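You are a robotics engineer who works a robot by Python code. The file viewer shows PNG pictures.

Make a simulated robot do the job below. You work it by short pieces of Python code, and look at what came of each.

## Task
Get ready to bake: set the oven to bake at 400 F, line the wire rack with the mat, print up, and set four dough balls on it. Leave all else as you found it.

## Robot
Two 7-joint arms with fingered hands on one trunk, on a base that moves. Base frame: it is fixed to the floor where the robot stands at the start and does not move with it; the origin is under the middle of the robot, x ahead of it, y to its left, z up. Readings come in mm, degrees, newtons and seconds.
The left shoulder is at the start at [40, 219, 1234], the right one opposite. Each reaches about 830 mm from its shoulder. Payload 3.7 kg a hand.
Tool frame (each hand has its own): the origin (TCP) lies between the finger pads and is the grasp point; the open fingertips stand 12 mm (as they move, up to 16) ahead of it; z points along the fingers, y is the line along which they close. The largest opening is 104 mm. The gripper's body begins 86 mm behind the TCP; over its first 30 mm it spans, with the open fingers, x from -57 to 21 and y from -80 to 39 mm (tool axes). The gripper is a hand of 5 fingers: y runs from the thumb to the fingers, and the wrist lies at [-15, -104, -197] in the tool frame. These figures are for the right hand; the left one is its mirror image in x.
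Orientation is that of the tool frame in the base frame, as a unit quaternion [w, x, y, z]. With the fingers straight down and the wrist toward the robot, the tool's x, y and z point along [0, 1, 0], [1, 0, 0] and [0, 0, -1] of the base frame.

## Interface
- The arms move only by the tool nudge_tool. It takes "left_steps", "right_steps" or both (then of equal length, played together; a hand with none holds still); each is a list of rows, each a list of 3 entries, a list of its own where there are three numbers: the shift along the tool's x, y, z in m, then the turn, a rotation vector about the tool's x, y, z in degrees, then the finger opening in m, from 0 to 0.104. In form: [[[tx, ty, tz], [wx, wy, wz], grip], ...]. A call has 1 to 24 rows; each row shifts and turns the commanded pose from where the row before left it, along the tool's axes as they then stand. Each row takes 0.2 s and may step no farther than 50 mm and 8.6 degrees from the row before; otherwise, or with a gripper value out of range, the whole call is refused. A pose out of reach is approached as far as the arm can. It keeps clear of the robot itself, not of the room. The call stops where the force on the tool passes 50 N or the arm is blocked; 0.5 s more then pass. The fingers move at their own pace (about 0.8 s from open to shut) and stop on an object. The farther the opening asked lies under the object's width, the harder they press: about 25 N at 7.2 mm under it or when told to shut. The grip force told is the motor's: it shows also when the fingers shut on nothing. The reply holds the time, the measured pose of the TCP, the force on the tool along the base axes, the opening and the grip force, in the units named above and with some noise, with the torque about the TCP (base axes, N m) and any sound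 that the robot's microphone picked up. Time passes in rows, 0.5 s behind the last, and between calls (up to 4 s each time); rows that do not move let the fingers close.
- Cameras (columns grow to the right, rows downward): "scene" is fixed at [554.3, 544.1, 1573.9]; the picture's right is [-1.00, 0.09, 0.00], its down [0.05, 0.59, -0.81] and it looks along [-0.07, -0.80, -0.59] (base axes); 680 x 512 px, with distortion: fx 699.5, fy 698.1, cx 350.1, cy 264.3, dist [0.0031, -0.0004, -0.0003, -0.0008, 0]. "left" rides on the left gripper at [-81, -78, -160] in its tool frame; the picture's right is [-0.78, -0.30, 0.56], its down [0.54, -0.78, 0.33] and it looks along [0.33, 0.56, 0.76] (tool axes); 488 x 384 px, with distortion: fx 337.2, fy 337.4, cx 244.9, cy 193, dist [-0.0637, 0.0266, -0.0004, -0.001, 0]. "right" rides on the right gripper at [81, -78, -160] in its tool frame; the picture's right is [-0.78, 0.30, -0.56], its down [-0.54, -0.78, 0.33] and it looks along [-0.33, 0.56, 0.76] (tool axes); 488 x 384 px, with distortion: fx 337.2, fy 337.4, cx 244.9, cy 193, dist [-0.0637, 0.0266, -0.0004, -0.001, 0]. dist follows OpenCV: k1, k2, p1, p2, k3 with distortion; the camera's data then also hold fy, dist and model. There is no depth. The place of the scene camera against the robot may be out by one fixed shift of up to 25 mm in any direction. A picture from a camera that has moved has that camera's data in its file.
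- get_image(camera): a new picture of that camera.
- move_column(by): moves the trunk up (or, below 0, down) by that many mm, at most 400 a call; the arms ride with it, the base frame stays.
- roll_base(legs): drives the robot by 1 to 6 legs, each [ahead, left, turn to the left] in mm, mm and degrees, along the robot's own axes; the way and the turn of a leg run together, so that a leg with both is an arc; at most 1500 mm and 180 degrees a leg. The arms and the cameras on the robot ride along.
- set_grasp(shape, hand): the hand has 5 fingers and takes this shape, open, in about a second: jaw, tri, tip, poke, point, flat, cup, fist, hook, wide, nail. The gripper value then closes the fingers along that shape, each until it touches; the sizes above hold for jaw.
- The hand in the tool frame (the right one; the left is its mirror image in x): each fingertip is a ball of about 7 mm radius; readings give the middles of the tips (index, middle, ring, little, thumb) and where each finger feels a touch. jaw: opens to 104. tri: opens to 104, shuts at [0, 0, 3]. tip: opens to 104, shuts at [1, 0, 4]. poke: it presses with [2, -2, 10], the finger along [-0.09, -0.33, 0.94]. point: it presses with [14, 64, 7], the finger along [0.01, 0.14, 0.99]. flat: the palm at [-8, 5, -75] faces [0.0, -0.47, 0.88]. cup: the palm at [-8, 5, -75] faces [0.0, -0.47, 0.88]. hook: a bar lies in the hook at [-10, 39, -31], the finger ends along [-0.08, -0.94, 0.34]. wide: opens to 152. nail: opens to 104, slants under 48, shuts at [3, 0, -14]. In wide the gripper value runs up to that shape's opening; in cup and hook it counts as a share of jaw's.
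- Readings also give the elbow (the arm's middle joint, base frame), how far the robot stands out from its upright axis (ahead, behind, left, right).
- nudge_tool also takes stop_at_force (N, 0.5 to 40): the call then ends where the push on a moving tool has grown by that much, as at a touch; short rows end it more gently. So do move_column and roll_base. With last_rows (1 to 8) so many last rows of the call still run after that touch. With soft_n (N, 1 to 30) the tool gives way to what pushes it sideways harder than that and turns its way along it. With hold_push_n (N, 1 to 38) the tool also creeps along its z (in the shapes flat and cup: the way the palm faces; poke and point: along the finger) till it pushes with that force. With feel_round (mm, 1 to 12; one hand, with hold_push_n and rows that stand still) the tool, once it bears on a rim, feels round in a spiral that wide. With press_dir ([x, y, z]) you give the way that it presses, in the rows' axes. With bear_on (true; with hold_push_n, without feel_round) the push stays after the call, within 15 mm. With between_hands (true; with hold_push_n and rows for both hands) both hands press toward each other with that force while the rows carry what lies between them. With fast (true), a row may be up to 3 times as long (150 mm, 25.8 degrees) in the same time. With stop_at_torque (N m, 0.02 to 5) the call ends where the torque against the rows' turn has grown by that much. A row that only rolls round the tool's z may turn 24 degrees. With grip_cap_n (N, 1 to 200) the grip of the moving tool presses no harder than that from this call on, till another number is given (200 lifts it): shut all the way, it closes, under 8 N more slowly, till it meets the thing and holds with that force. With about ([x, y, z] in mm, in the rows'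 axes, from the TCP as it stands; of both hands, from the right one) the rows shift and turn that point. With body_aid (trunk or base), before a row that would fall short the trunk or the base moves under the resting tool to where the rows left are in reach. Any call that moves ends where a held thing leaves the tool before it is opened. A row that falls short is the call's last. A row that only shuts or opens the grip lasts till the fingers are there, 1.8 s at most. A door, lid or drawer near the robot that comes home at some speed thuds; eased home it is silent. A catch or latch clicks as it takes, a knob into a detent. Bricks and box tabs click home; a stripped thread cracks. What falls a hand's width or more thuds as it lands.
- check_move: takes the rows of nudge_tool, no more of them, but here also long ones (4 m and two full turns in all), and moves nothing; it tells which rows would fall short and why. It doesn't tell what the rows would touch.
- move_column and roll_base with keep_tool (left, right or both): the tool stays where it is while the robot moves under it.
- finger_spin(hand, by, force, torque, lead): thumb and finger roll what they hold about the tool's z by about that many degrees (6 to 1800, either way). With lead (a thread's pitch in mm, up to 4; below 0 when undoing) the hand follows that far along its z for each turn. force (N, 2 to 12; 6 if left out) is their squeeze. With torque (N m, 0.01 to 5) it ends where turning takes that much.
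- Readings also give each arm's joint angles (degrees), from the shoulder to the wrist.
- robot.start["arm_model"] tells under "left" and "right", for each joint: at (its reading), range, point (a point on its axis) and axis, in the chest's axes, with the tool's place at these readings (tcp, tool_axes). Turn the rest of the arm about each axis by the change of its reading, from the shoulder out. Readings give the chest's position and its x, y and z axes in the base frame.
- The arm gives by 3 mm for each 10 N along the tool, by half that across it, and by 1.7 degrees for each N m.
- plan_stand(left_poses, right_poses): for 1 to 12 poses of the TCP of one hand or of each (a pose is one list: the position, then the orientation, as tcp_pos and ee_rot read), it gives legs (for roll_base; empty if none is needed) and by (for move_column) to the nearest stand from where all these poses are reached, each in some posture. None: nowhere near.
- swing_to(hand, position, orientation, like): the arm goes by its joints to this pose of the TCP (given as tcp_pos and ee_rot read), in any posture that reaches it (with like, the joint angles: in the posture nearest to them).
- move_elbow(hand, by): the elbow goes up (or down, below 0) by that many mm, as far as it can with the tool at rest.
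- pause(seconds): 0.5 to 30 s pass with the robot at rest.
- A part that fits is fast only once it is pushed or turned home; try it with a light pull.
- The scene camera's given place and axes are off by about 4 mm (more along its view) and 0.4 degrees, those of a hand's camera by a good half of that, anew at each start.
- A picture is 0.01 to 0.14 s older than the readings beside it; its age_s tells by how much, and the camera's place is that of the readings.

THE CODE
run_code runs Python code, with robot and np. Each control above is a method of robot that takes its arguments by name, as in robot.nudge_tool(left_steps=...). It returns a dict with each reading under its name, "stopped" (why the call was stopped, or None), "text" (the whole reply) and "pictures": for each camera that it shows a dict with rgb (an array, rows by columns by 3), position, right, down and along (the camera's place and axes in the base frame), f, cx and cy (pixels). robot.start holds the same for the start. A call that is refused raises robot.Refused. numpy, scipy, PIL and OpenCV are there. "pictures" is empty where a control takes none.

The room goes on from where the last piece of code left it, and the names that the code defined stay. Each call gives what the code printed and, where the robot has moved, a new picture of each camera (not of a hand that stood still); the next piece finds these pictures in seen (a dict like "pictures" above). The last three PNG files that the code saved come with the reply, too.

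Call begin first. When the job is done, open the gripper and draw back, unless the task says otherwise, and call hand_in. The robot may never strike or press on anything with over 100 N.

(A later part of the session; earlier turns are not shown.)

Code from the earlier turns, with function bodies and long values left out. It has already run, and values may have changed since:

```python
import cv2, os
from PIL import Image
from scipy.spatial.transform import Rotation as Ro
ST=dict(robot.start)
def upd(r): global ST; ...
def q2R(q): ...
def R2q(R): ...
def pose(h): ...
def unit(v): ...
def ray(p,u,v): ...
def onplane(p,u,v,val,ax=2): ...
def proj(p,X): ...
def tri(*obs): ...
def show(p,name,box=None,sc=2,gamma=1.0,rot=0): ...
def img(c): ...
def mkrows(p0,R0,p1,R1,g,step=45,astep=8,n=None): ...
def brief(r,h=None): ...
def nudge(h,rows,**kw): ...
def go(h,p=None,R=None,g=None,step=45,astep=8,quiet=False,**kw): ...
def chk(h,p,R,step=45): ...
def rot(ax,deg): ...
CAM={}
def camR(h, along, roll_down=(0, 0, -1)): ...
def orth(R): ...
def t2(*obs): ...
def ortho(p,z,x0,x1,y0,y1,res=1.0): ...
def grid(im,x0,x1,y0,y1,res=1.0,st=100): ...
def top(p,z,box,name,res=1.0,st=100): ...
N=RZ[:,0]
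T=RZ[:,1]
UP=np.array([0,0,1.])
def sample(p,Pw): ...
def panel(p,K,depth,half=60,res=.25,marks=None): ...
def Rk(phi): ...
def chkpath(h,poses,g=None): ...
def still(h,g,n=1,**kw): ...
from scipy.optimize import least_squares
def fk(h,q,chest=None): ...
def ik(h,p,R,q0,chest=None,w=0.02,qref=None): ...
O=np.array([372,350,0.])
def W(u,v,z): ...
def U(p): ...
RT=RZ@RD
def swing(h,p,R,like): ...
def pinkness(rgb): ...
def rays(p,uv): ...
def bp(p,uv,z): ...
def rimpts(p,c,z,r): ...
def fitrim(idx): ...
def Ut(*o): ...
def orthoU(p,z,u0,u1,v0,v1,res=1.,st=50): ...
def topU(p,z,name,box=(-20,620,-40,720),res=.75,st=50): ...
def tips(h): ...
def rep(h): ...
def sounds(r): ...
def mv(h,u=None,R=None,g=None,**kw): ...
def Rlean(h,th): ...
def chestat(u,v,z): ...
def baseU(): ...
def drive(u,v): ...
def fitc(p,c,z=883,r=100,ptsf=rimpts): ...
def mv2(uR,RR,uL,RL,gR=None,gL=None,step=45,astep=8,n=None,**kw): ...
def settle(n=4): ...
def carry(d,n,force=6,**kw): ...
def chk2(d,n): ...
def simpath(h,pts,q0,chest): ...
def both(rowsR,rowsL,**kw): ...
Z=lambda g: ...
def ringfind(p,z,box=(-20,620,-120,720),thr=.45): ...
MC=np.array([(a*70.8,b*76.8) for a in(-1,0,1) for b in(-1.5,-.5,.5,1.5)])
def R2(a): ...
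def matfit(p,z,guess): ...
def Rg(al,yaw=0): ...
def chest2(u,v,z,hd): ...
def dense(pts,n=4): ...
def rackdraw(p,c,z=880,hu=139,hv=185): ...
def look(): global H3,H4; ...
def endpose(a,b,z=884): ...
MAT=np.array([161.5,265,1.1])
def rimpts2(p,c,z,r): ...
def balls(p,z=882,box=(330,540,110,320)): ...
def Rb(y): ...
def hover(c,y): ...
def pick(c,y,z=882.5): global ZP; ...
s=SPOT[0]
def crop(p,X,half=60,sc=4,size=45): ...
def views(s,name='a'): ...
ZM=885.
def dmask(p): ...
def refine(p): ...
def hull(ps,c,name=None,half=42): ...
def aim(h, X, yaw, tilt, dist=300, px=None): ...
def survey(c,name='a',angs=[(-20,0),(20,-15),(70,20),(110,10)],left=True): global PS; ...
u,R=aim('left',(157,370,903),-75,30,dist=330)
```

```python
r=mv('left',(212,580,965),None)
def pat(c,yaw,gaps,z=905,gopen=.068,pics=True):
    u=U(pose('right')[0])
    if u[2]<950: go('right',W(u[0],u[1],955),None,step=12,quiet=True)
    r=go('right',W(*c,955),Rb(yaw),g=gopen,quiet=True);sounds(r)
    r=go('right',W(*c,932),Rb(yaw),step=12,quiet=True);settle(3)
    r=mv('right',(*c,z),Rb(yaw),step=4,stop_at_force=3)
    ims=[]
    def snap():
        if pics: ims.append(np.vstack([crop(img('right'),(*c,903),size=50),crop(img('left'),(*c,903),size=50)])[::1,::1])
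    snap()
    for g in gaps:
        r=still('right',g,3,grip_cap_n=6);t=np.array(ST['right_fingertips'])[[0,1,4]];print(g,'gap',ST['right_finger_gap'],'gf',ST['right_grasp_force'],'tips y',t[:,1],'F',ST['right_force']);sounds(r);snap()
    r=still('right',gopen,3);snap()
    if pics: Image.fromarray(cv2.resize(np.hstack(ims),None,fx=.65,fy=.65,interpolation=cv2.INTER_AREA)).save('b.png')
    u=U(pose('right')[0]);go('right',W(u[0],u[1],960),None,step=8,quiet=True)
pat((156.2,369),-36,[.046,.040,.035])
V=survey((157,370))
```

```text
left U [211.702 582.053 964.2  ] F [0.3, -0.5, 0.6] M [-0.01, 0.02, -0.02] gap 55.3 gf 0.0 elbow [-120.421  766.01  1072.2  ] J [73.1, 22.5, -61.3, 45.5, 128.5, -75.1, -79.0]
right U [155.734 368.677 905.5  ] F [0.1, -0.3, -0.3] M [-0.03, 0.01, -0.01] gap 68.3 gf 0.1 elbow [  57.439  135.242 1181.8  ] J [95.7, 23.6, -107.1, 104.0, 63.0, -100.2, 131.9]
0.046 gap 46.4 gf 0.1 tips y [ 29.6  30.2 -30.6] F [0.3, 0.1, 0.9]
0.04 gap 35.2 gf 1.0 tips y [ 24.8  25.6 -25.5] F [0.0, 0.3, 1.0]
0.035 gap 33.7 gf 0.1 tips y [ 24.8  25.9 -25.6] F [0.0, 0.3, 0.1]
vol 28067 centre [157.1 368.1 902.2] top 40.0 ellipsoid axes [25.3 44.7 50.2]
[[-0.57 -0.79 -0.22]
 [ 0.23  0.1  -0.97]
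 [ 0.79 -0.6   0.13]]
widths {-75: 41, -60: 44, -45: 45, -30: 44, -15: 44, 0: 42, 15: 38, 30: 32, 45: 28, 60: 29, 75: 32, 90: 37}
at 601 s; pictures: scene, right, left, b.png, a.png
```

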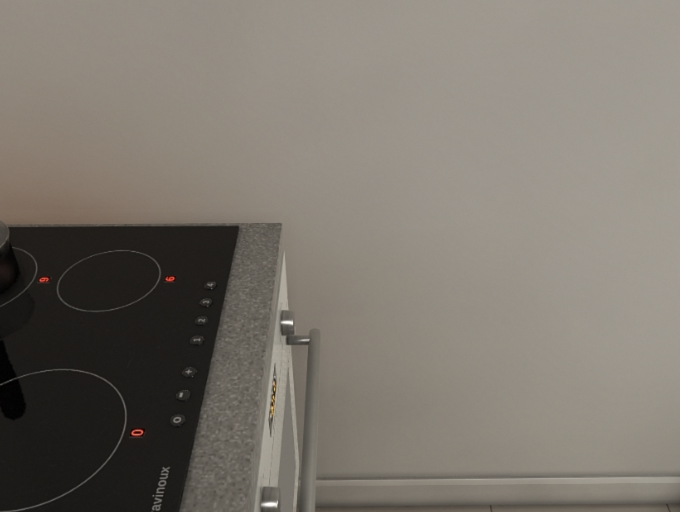

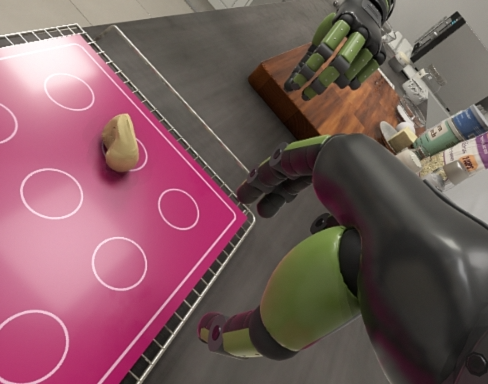

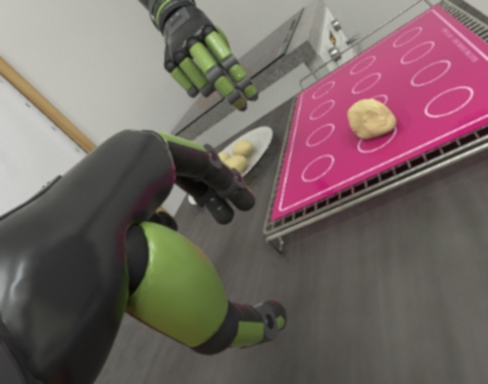

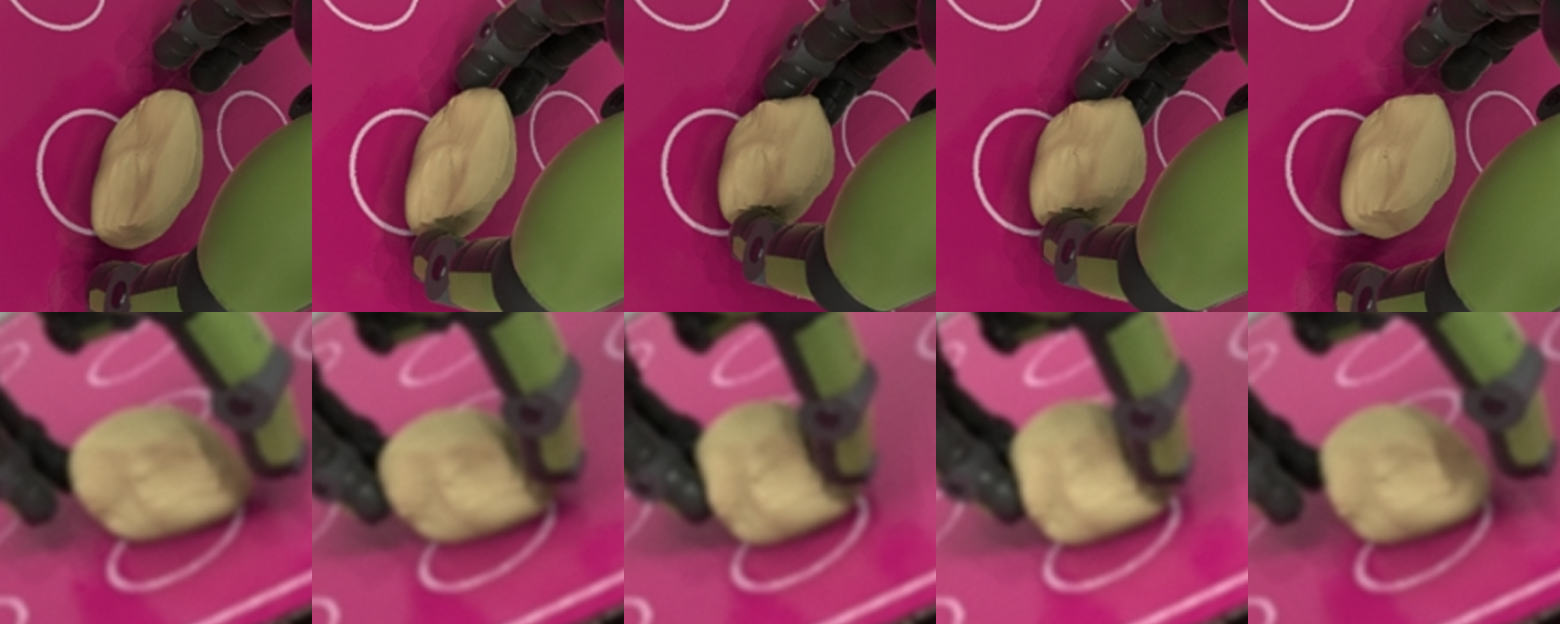

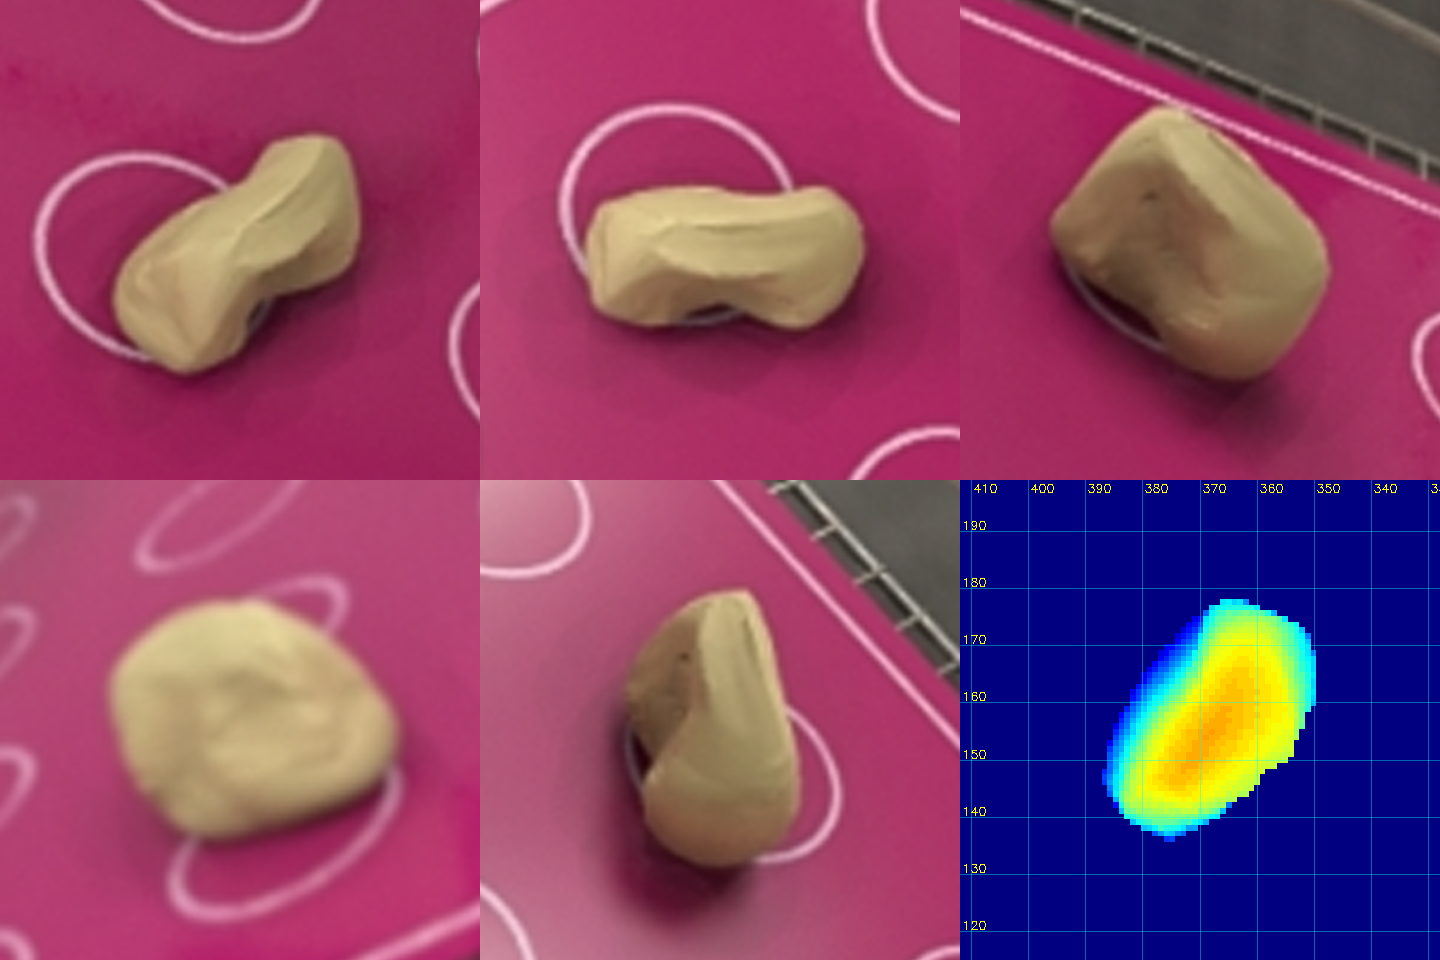

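```python
pat((157,368.3),-36,[.036,.031,.026],z=905,gopen=.06)
V=survey((157,370))
```

```text
right U [157.712 369.037 904.1  ] F [0.0, -0.6, -0.4] M [0.01, -0.05, 0.01] gap 59.1 gf 0.0 elbow [  57.386  137.144 1190.6  ] J [97.9, 23.4, -109.6, 103.7, 65.1, -97.6, 132.5]
0.036 gap 31.3 gf 1.3 tips y [ 23.   22.  -23.5] F [-0.1, 0.0, 0.1]
0.031 gap 30.2 gf 0.1 tips y [ 23.   23.2 -23.5] F [0.1, -0.9, -0.3]
0.026 gap 28.4 gf 6.0 tips y [ 18.6  19.  -18.4] F [0.0, 0.2, -0.1]
vol 28635 centre [158.1 367.1 903.2] top 43.0 ellipsoid axes [29.2 41.3 48.1]
[[ 0.54  0.81  0.21]
 [ 0.83 -0.55  0.  ]
 [-0.12 -0.18  0.98]]
widths {-75: 36, -60: 37, -45: 38, -30: 37, -15: 37, 0: 38, 15: 36, 30: 34, 45: 32, 60: 32, 75: 34, 90: 36}
at 626 s; pictures: scene, right, b.png, a.png
```

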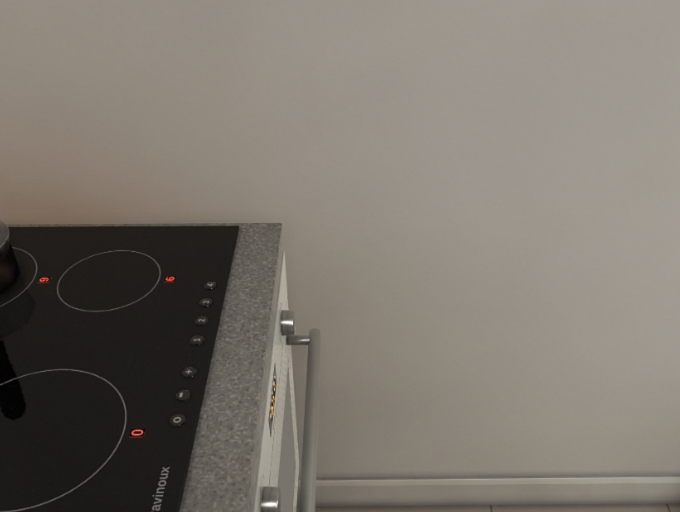

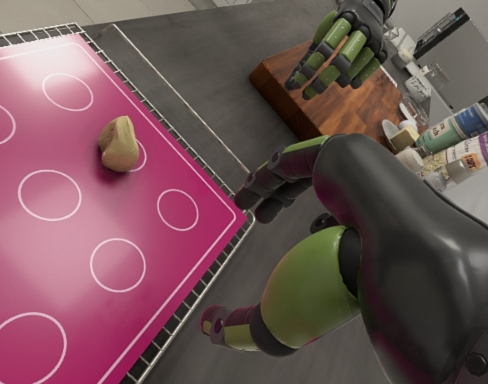

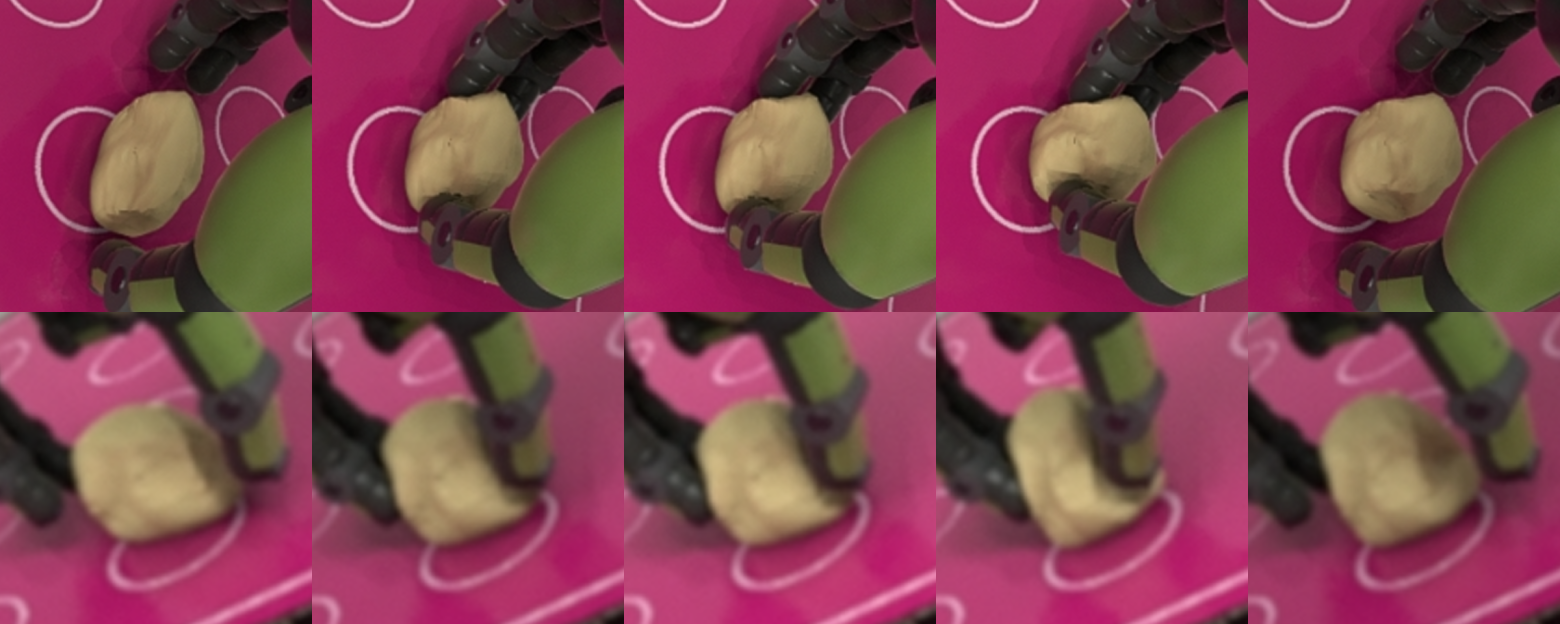

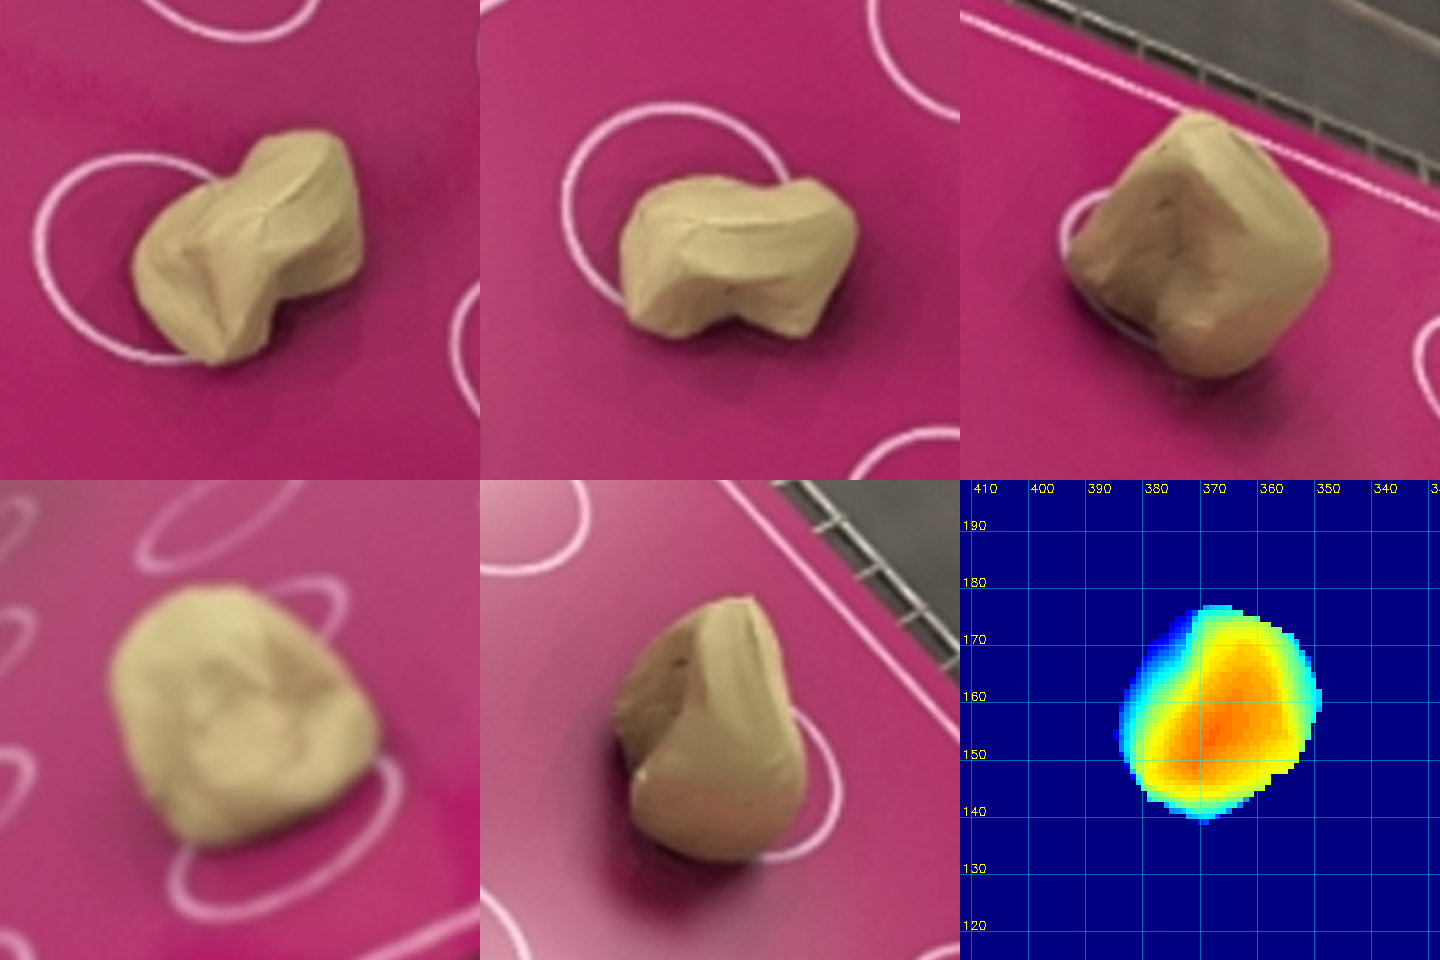

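```python
def press(c,yaw,hts,g=.002):
    u=U(pose('right')[0])
    if u[2]<950: go('right',W(u[0],u[1],960),None,step=12,quiet=True)
    r=go('right',W(*c,965),Rb(yaw),g=g,quiet=True);r=still('right',g,2)
    r=go('right',W(*c,945),Rb(yaw),step=10,quiet=True);settle(3)
    ims=[]
    def snap(): ims.append(np.vstack([crop(img('right'),(*c,903),size=50),crop(img('left'),(*c,903),size=50)]))
    snap()
    for h in hts:
        r=mv('right',(*c,ZM+h+11),Rb(yaw),step=1.5);settle(2);print(h,tips('right')[[0,1,4]],ST['right_force']);snap()
    u=U(pose('right')[0]);go('right',W(u[0],u[1],945),None,step=2,quiet=True);snap()
    go('right',W(u[0],u[1],965),None,step=8,quiet=True)
    Image.fromarray(cv2.resize(np.hstack(ims),None,fx=.65,fy=.65,interpolation=cv2.INTER_AREA)).save('b.png')
print(V[V[:,2]>ZM+34].mean(0),V[V[:,2]<ZM+8].mean(0))
c=V[V[:,2]>ZM+34].mean(0)[:2]
press(c,54,[35,29])
r=still('right',.06,2)
V=survey((157,368))
```

```text
[156.218 365.789 922.244] [158.954 369.105 888.939]
right U [156.034 366.193 932.2  ] F [0.0, 0.0, 0.6] M [-0.01, -0.01, -0.03] gap 0.0 gf 6.2 elbow [   9.861    7.114 1222.9  ] J [111.0, 47.4, -121.6, 111.8, 76.7, -35.9, 33.7]
35 [[148.038 372.057 929.662]
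 [163.912 362.271 928.77 ]
 [152.898 361.741 928.907]] [0.25, -0.05, -0.35]
right U [158.016 365.249 924.   ] F [0.3, -0.3, 0.4] M [0.0, -0.01, 0.02] gap 0.0 gf 6.4 elbow [   9.658    5.894 1218.4  ] J [110.0, 47.4, -121.7, 111.9, 74.3, -35.4, 35.0]
29 [[150.052 371.172 921.17 ]
 [165.153 360.306 920.13 ]
 [155.313 361.25  921.901]] [-0.65, -0.1, 0.95]
vol 27593 centre [157.9 366.4 901.2] top 37.0 ellipsoid axes [29.2 43.2 44.1]
[[-0.53 -0.78 -0.33]
 [ 0.49  0.03 -0.87]
 [ 0.69 -0.62  0.37]]
widths {-75: 38, -60: 39, -45: 39, -30: 39, -15: 40, 0: 40, 15: 38, 30: 34, 45: 32, 60: 33, 75: 34, 90: 37}
at 651 s; pictures: scene, right, b.png, a.png
```

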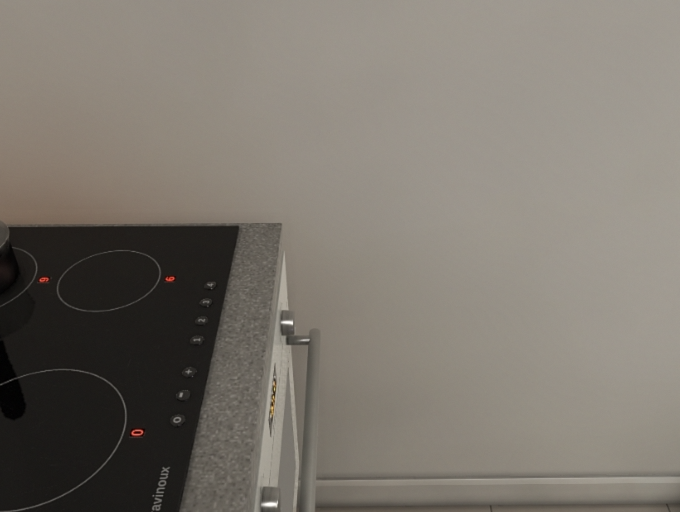

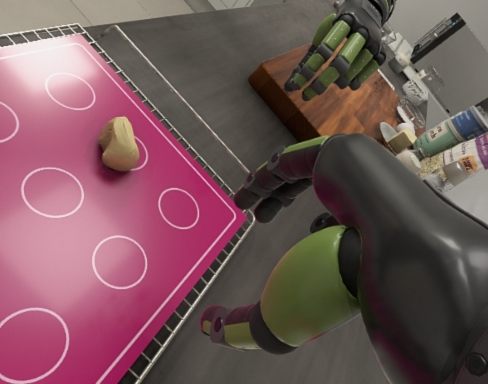

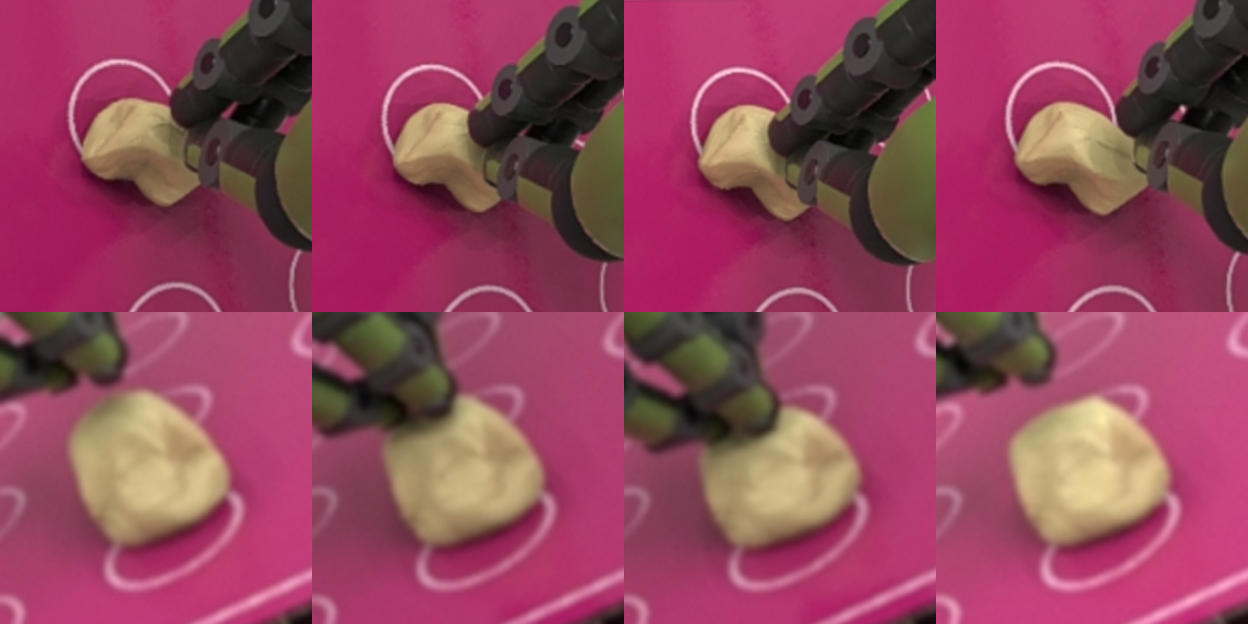

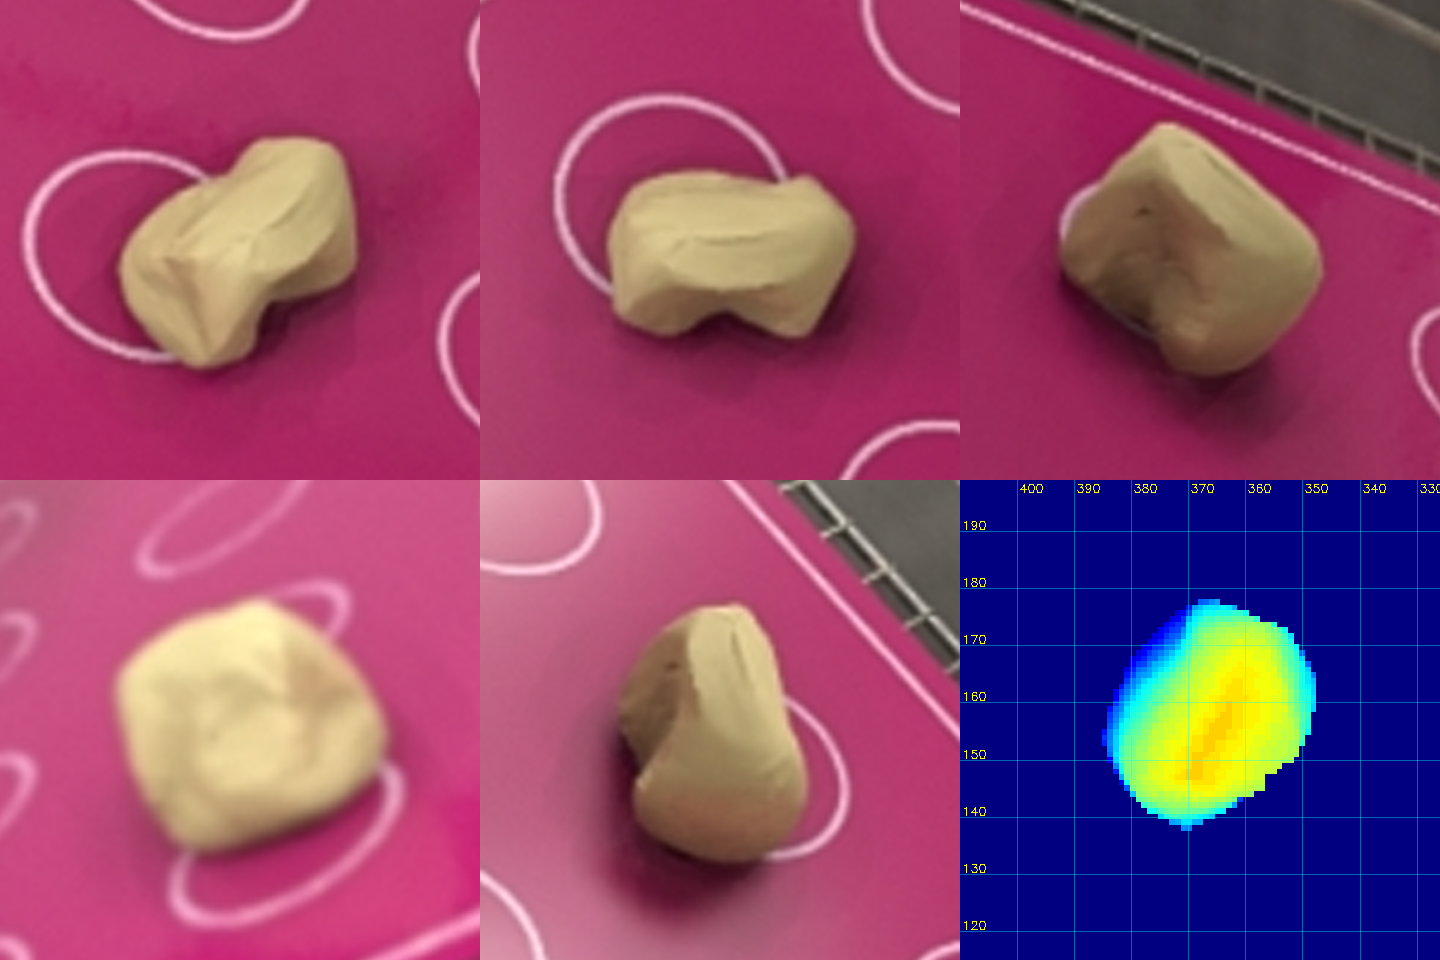

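```python
pat(V.mean(0)[:2],-36,[.032,.023],z=903,gopen=.056)
import shutil;shutil.copy('b.png','c.png')
press(V.mean(0)[:2]+np.array([-1,-1.5]),54,[32,25])
r=still('right',.06,2)
V=survey((158,366))
```

```text
right U [157.258 367.195 901.4  ] F [-0.3, -0.1, -0.4] M [0.01, 0.01, 0.0] gap 55.8 gf 0.1 elbow [  55.106  153.012 1226.8  ] J [105.4, 20.0, -119.8, 103.8, 70.8, -89.7, 135.8]
0.032 gap 29.9 gf 2.0 tips y [ 21.3  21.1 -20.7] F [0.2, 0.3, 0.3]
0.023 gap 24.8 gf 6.5 tips y [ 17.9  17.3 -16.9] F [0.1, 0.2, 0.0]
right U [156.876 364.455 929.4  ] F [0.3, -0.8, 0.7] M [0.01, -0.01, -0.05] gap 0.1 gf 6.0 elbow [  10.283    9.355 1226.8  ] J [111.3, 47.1, -122.9, 112.2, 74.6, -35.1, 35.3]
32 [[149.664 370.598 925.758]
 [165.355 363.099 924.516]
 [155.619 361.092 926.237]] [0.25, -0.2, 0.75]
right U [156.645 364.838 921.6  ] F [0.0, -0.2, 1.9] M [-0.01, 0.04, -0.02] gap 0.1 gf 5.8 elbow [  14.069   12.168 1225.   ] J [110.2, 47.0, -123.0, 111.7, 74.3, -34.5, 35.2]
25 [[149.218 370.619 918.975]
 [165.428 361.974 918.864]
 [154.771 360.036 920.387]] [0.4, 0.15, 1.65]
vol 27662 centre [158.  364.9 900.1] top 35.0 ellipsoid axes [31.6 41.8 42.3]
[[-0.44 -0.71 -0.55]
 [ 0.51  0.31 -0.8 ]
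 [ 0.74 -0.63  0.22]]
widths {-75: 40, -60: 38, -45: 38, -30: 37, -15: 39, 0: 40, 15: 39, 30: 37, 45: 36, 60: 36, 75: 37, 90: 39}
at 692 s; pictures: scene, c.png, b.png, a.png
```

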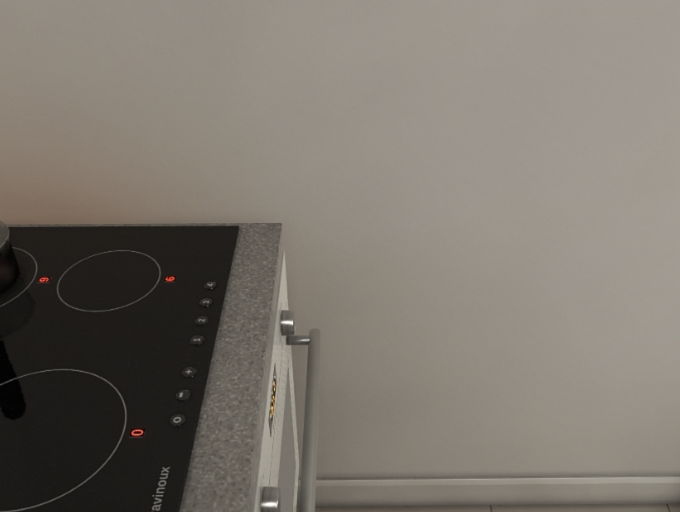

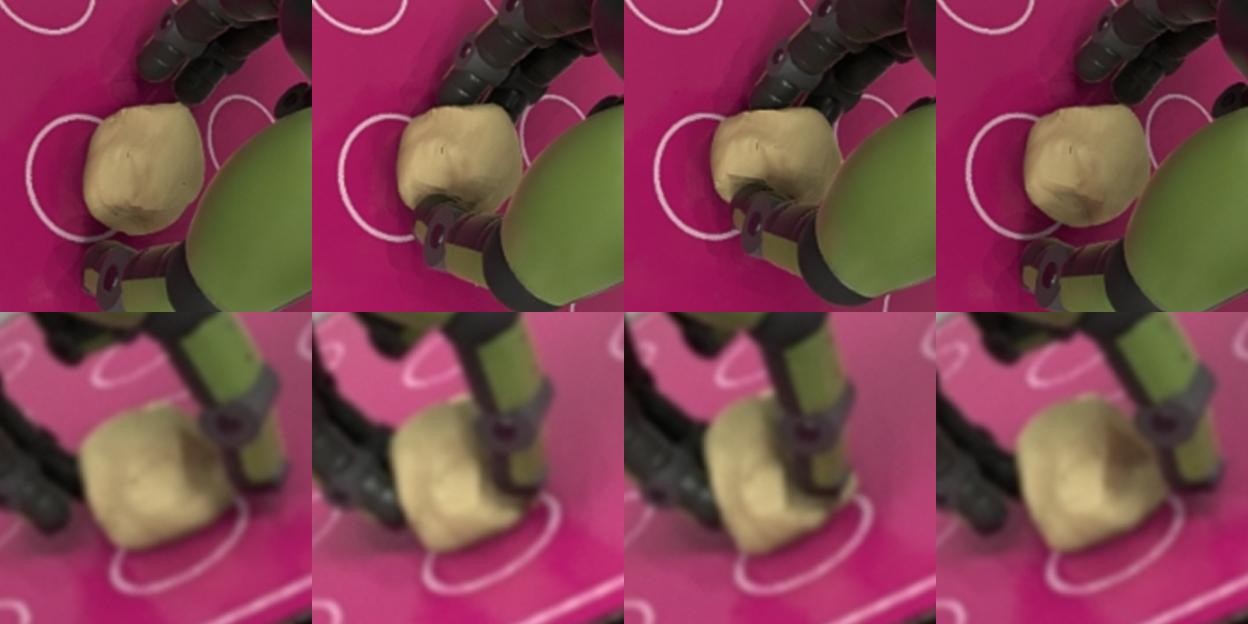

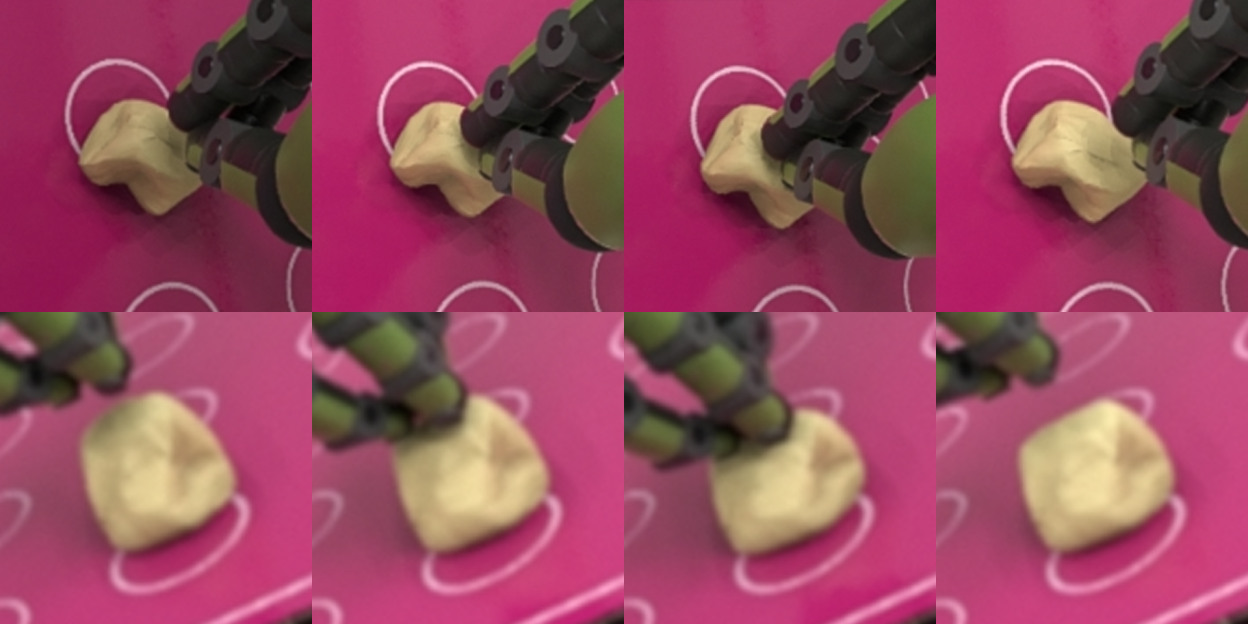

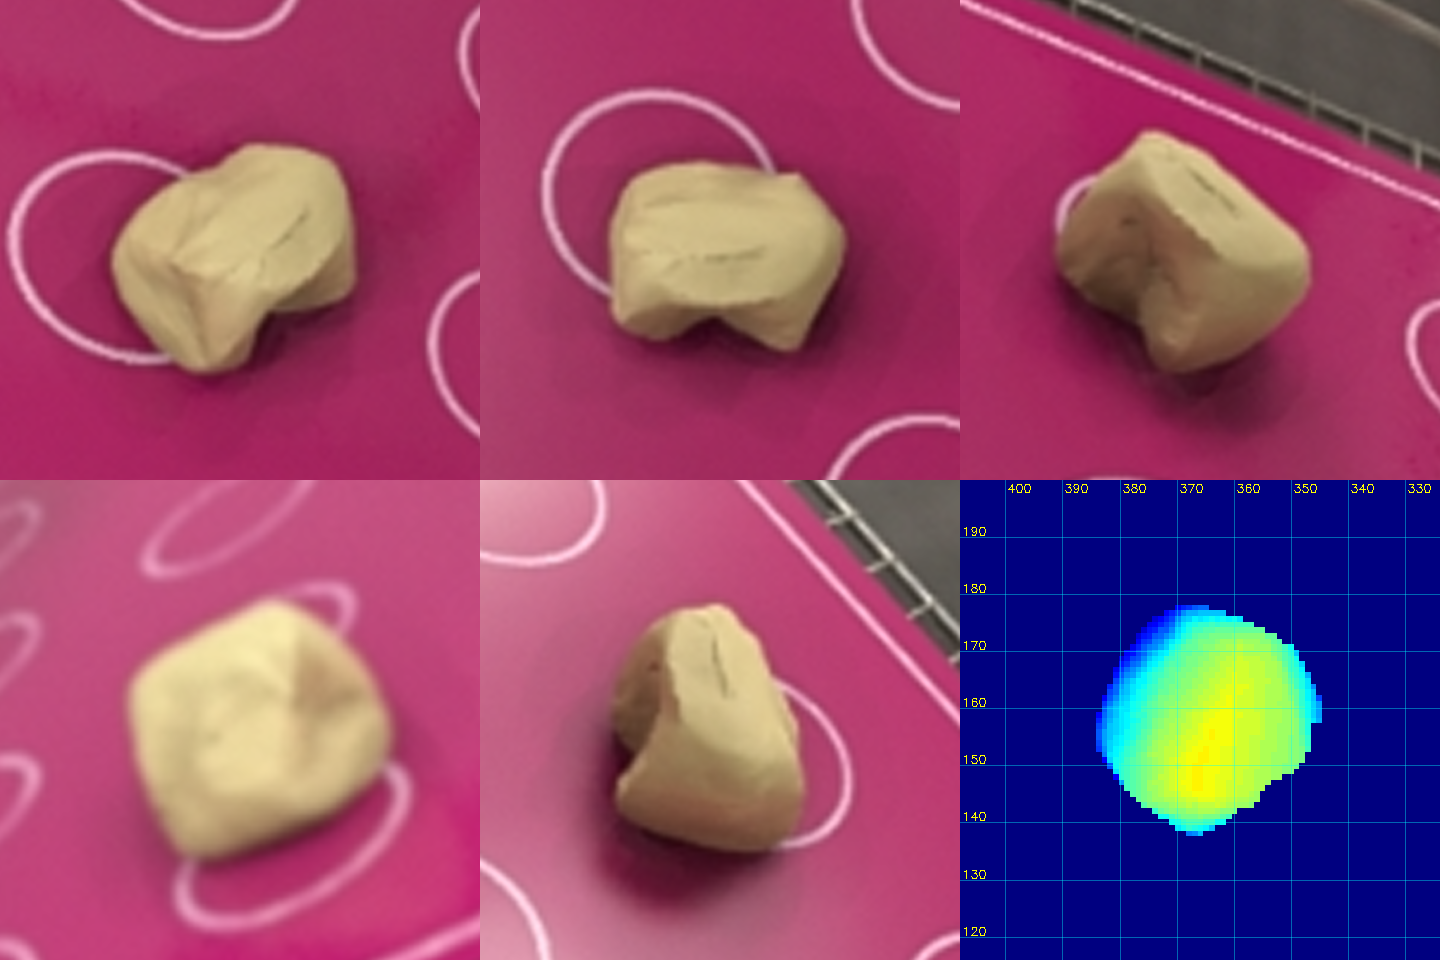

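```python
c=V.mean(0)[:2]+3*np.array([np.cos(np.radians(234)),np.sin(np.radians(234))])
pat(c,-36,[.030,.022,.016],z=901,gopen=.056)
V=survey((158,365))
```

```text
right U [156.873 363.251 900.5  ] F [-0.3, 0.6, -0.1] M [-0.02, 0.02, 0.01] gap 55.2 gf 0.2 elbow [  52.816  147.812 1226.9  ] J [104.7, 21.2, -119.3, 104.9, 69.6, -89.8, 136.3]
0.03 gap 26.3 gf 0.8 tips y [ 19.5  18.8 -21.1] F [0.5, -0.9, -0.1]
0.022 gap 20.3 gf 2.2 tips y [ 17.5  16.9 -17.6] F [-0.4, 0.8, 0.6]
0.016 gap 18.4 gf 6.4 tips y [ 14.5  14.1 -15.3] F [0.8, 0.3, 0.8]
vol 29198 centre [158.8 364.8 901.8] top 39.0 ellipsoid axes [34.9 36.5 46.1]
[[ 0.94 -0.24  0.24]
 [ 0.1   0.87  0.48]
 [-0.33 -0.43  0.84]]
widths {-75: 38, -60: 35, -45: 33, -30: 33, -15: 33, 0: 36, 15: 38, 30: 38, 45: 41, 60: 40, 75: 40, 90: 40}
at 715 s; pictures: scene, right, b.png, a.png
```

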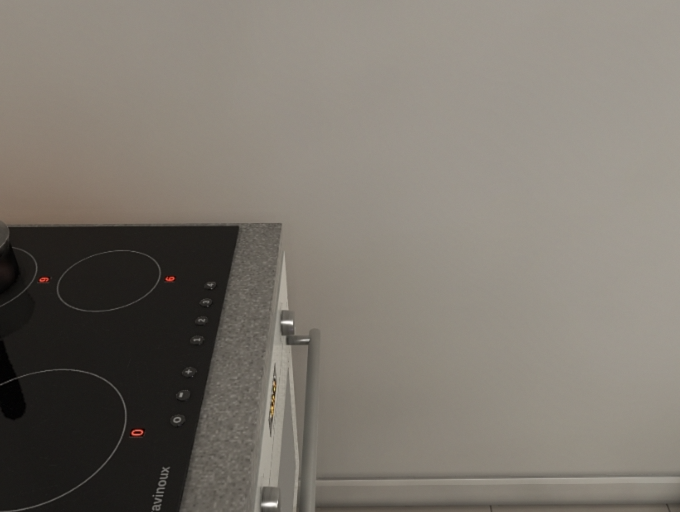

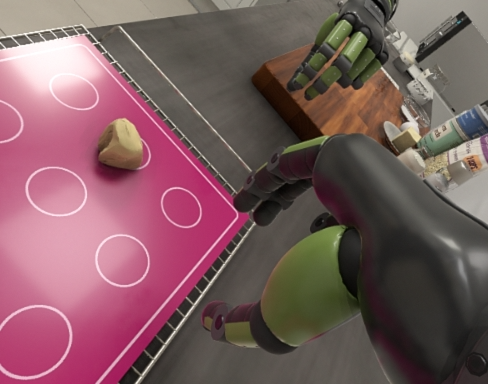

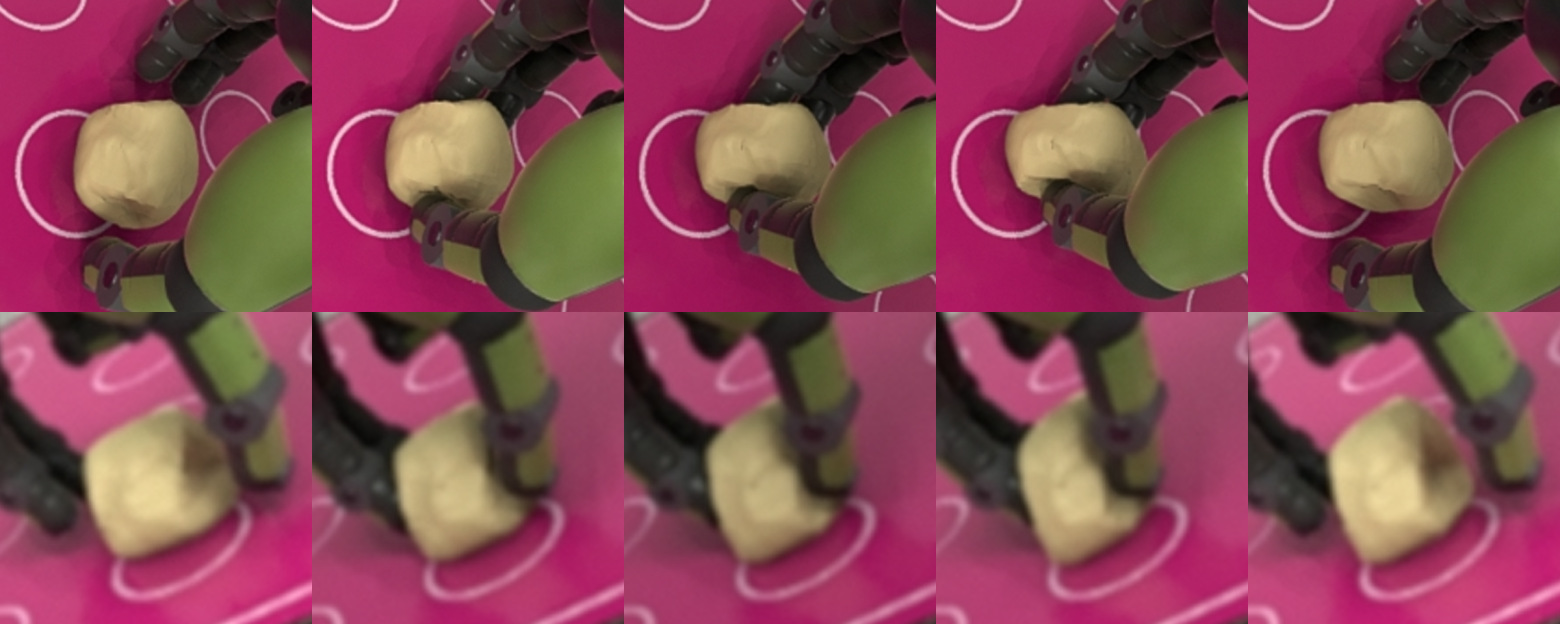

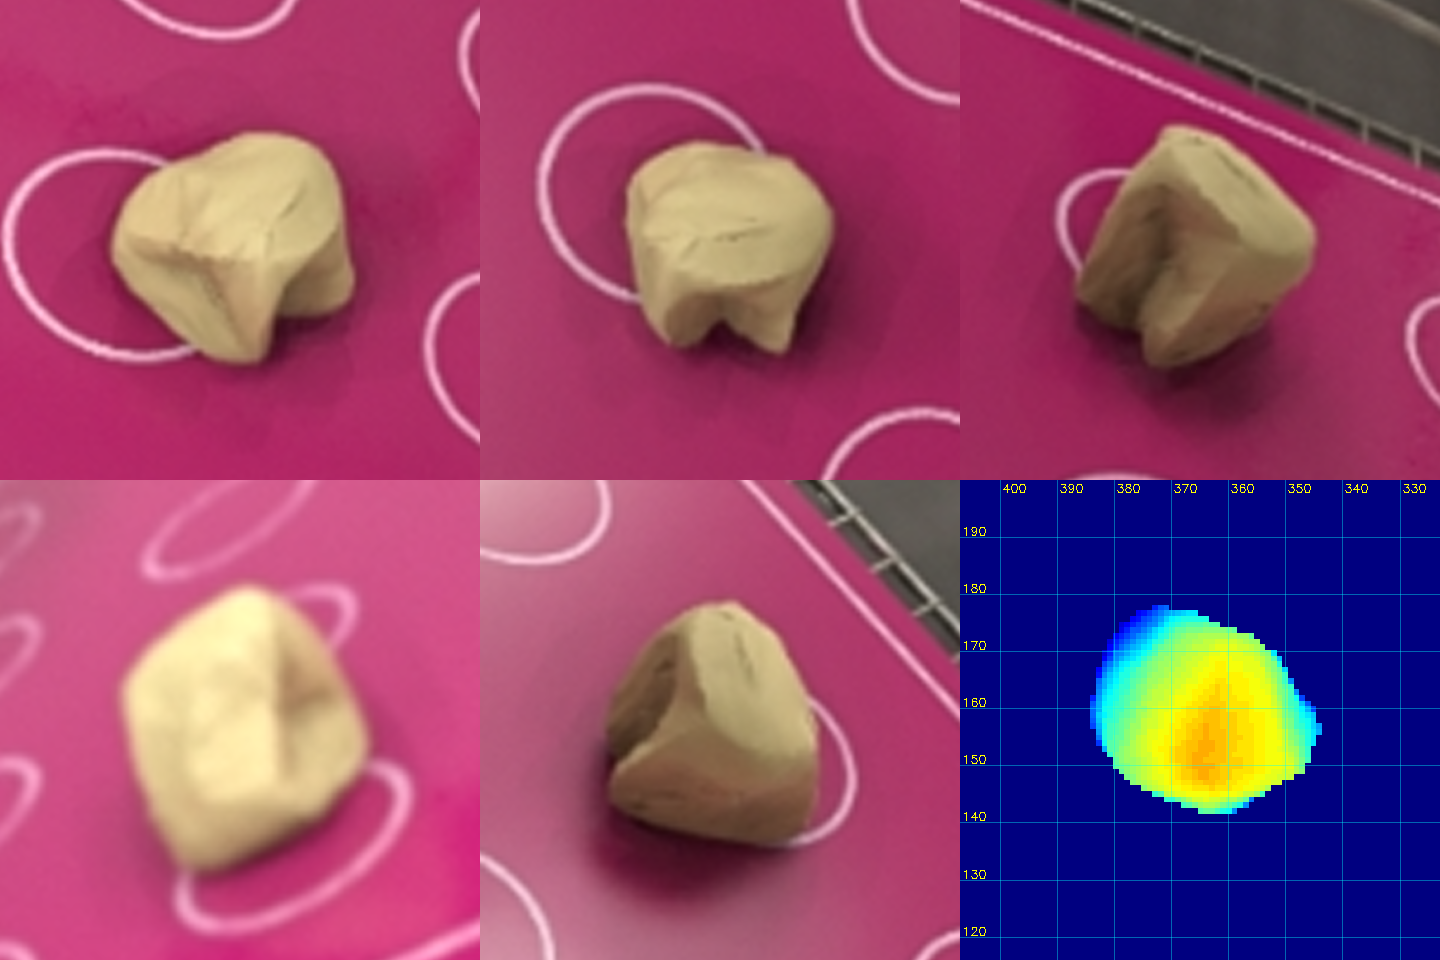

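```python
c=V.mean(0)[:2]
pat(c+np.array([0.5,-1]),78,[.036,.029],z=901,gopen=.056);shutil.copy('b.png','c.png')
pat(c+np.array([0,0]),15,[.034,.028],z=901,gopen=.056)
V=survey((158,365))
```

```text
right U [159.305 362.945 899.4  ] F [0.6, 0.0, 0.4] M [-0.03, -0.01, -0.01] gap 56.0 gf 0.0 elbow [  19.788   10.922 1197.2  ] J [102.2, 47.4, -118.0, 100.8, 109.1, -33.4, -22.0]
0.036 gap 35.4 gf 0.0 tips y [ 26.1  24.7 -26.3] F [0.4, 0.7, 0.4]
0.029 gap 28.2 gf 2.8 tips y [ 21.5  19.5 -17.7] F [-1.0, 0.7, -0.3]
right U [158.823 362.706 899.5  ] F [-0.1, 0.2, 0.0] M [-0.01, 0.0, 0.03] gap 54.7 gf 0.1 elbow [  35.363   53.007 1216.8  ] J [106.8, 38.1, -121.7, 116.8, 50.3, -61.7, 94.4]
0.034 gap 35.5 gf 0.1 tips y [ 24.5  24.1 -25. ] F [0.0, 0.1, 0.6]
0.028 gap 26.8 gf 2.5 tips y [ 18.4  18.8 -17.4] F [-0.4, 0.2, 0.3]
vol 27982 centre [161.5 363.4 902.2] top 40.0 ellipsoid axes [33.1 36.7 46.4]
[[ 0.81  0.49  0.31]
 [-0.55  0.82  0.14]
 [-0.19 -0.29  0.94]]
widths {-75: 36, -60: 35, -45: 34, -30: 34, -15: 32, 0: 33, 15: 34, 30: 34, 45: 36, 60: 36, 75: 35, 90: 35}
at 747 s; pictures: scene, c.png, b.png, a.png
```

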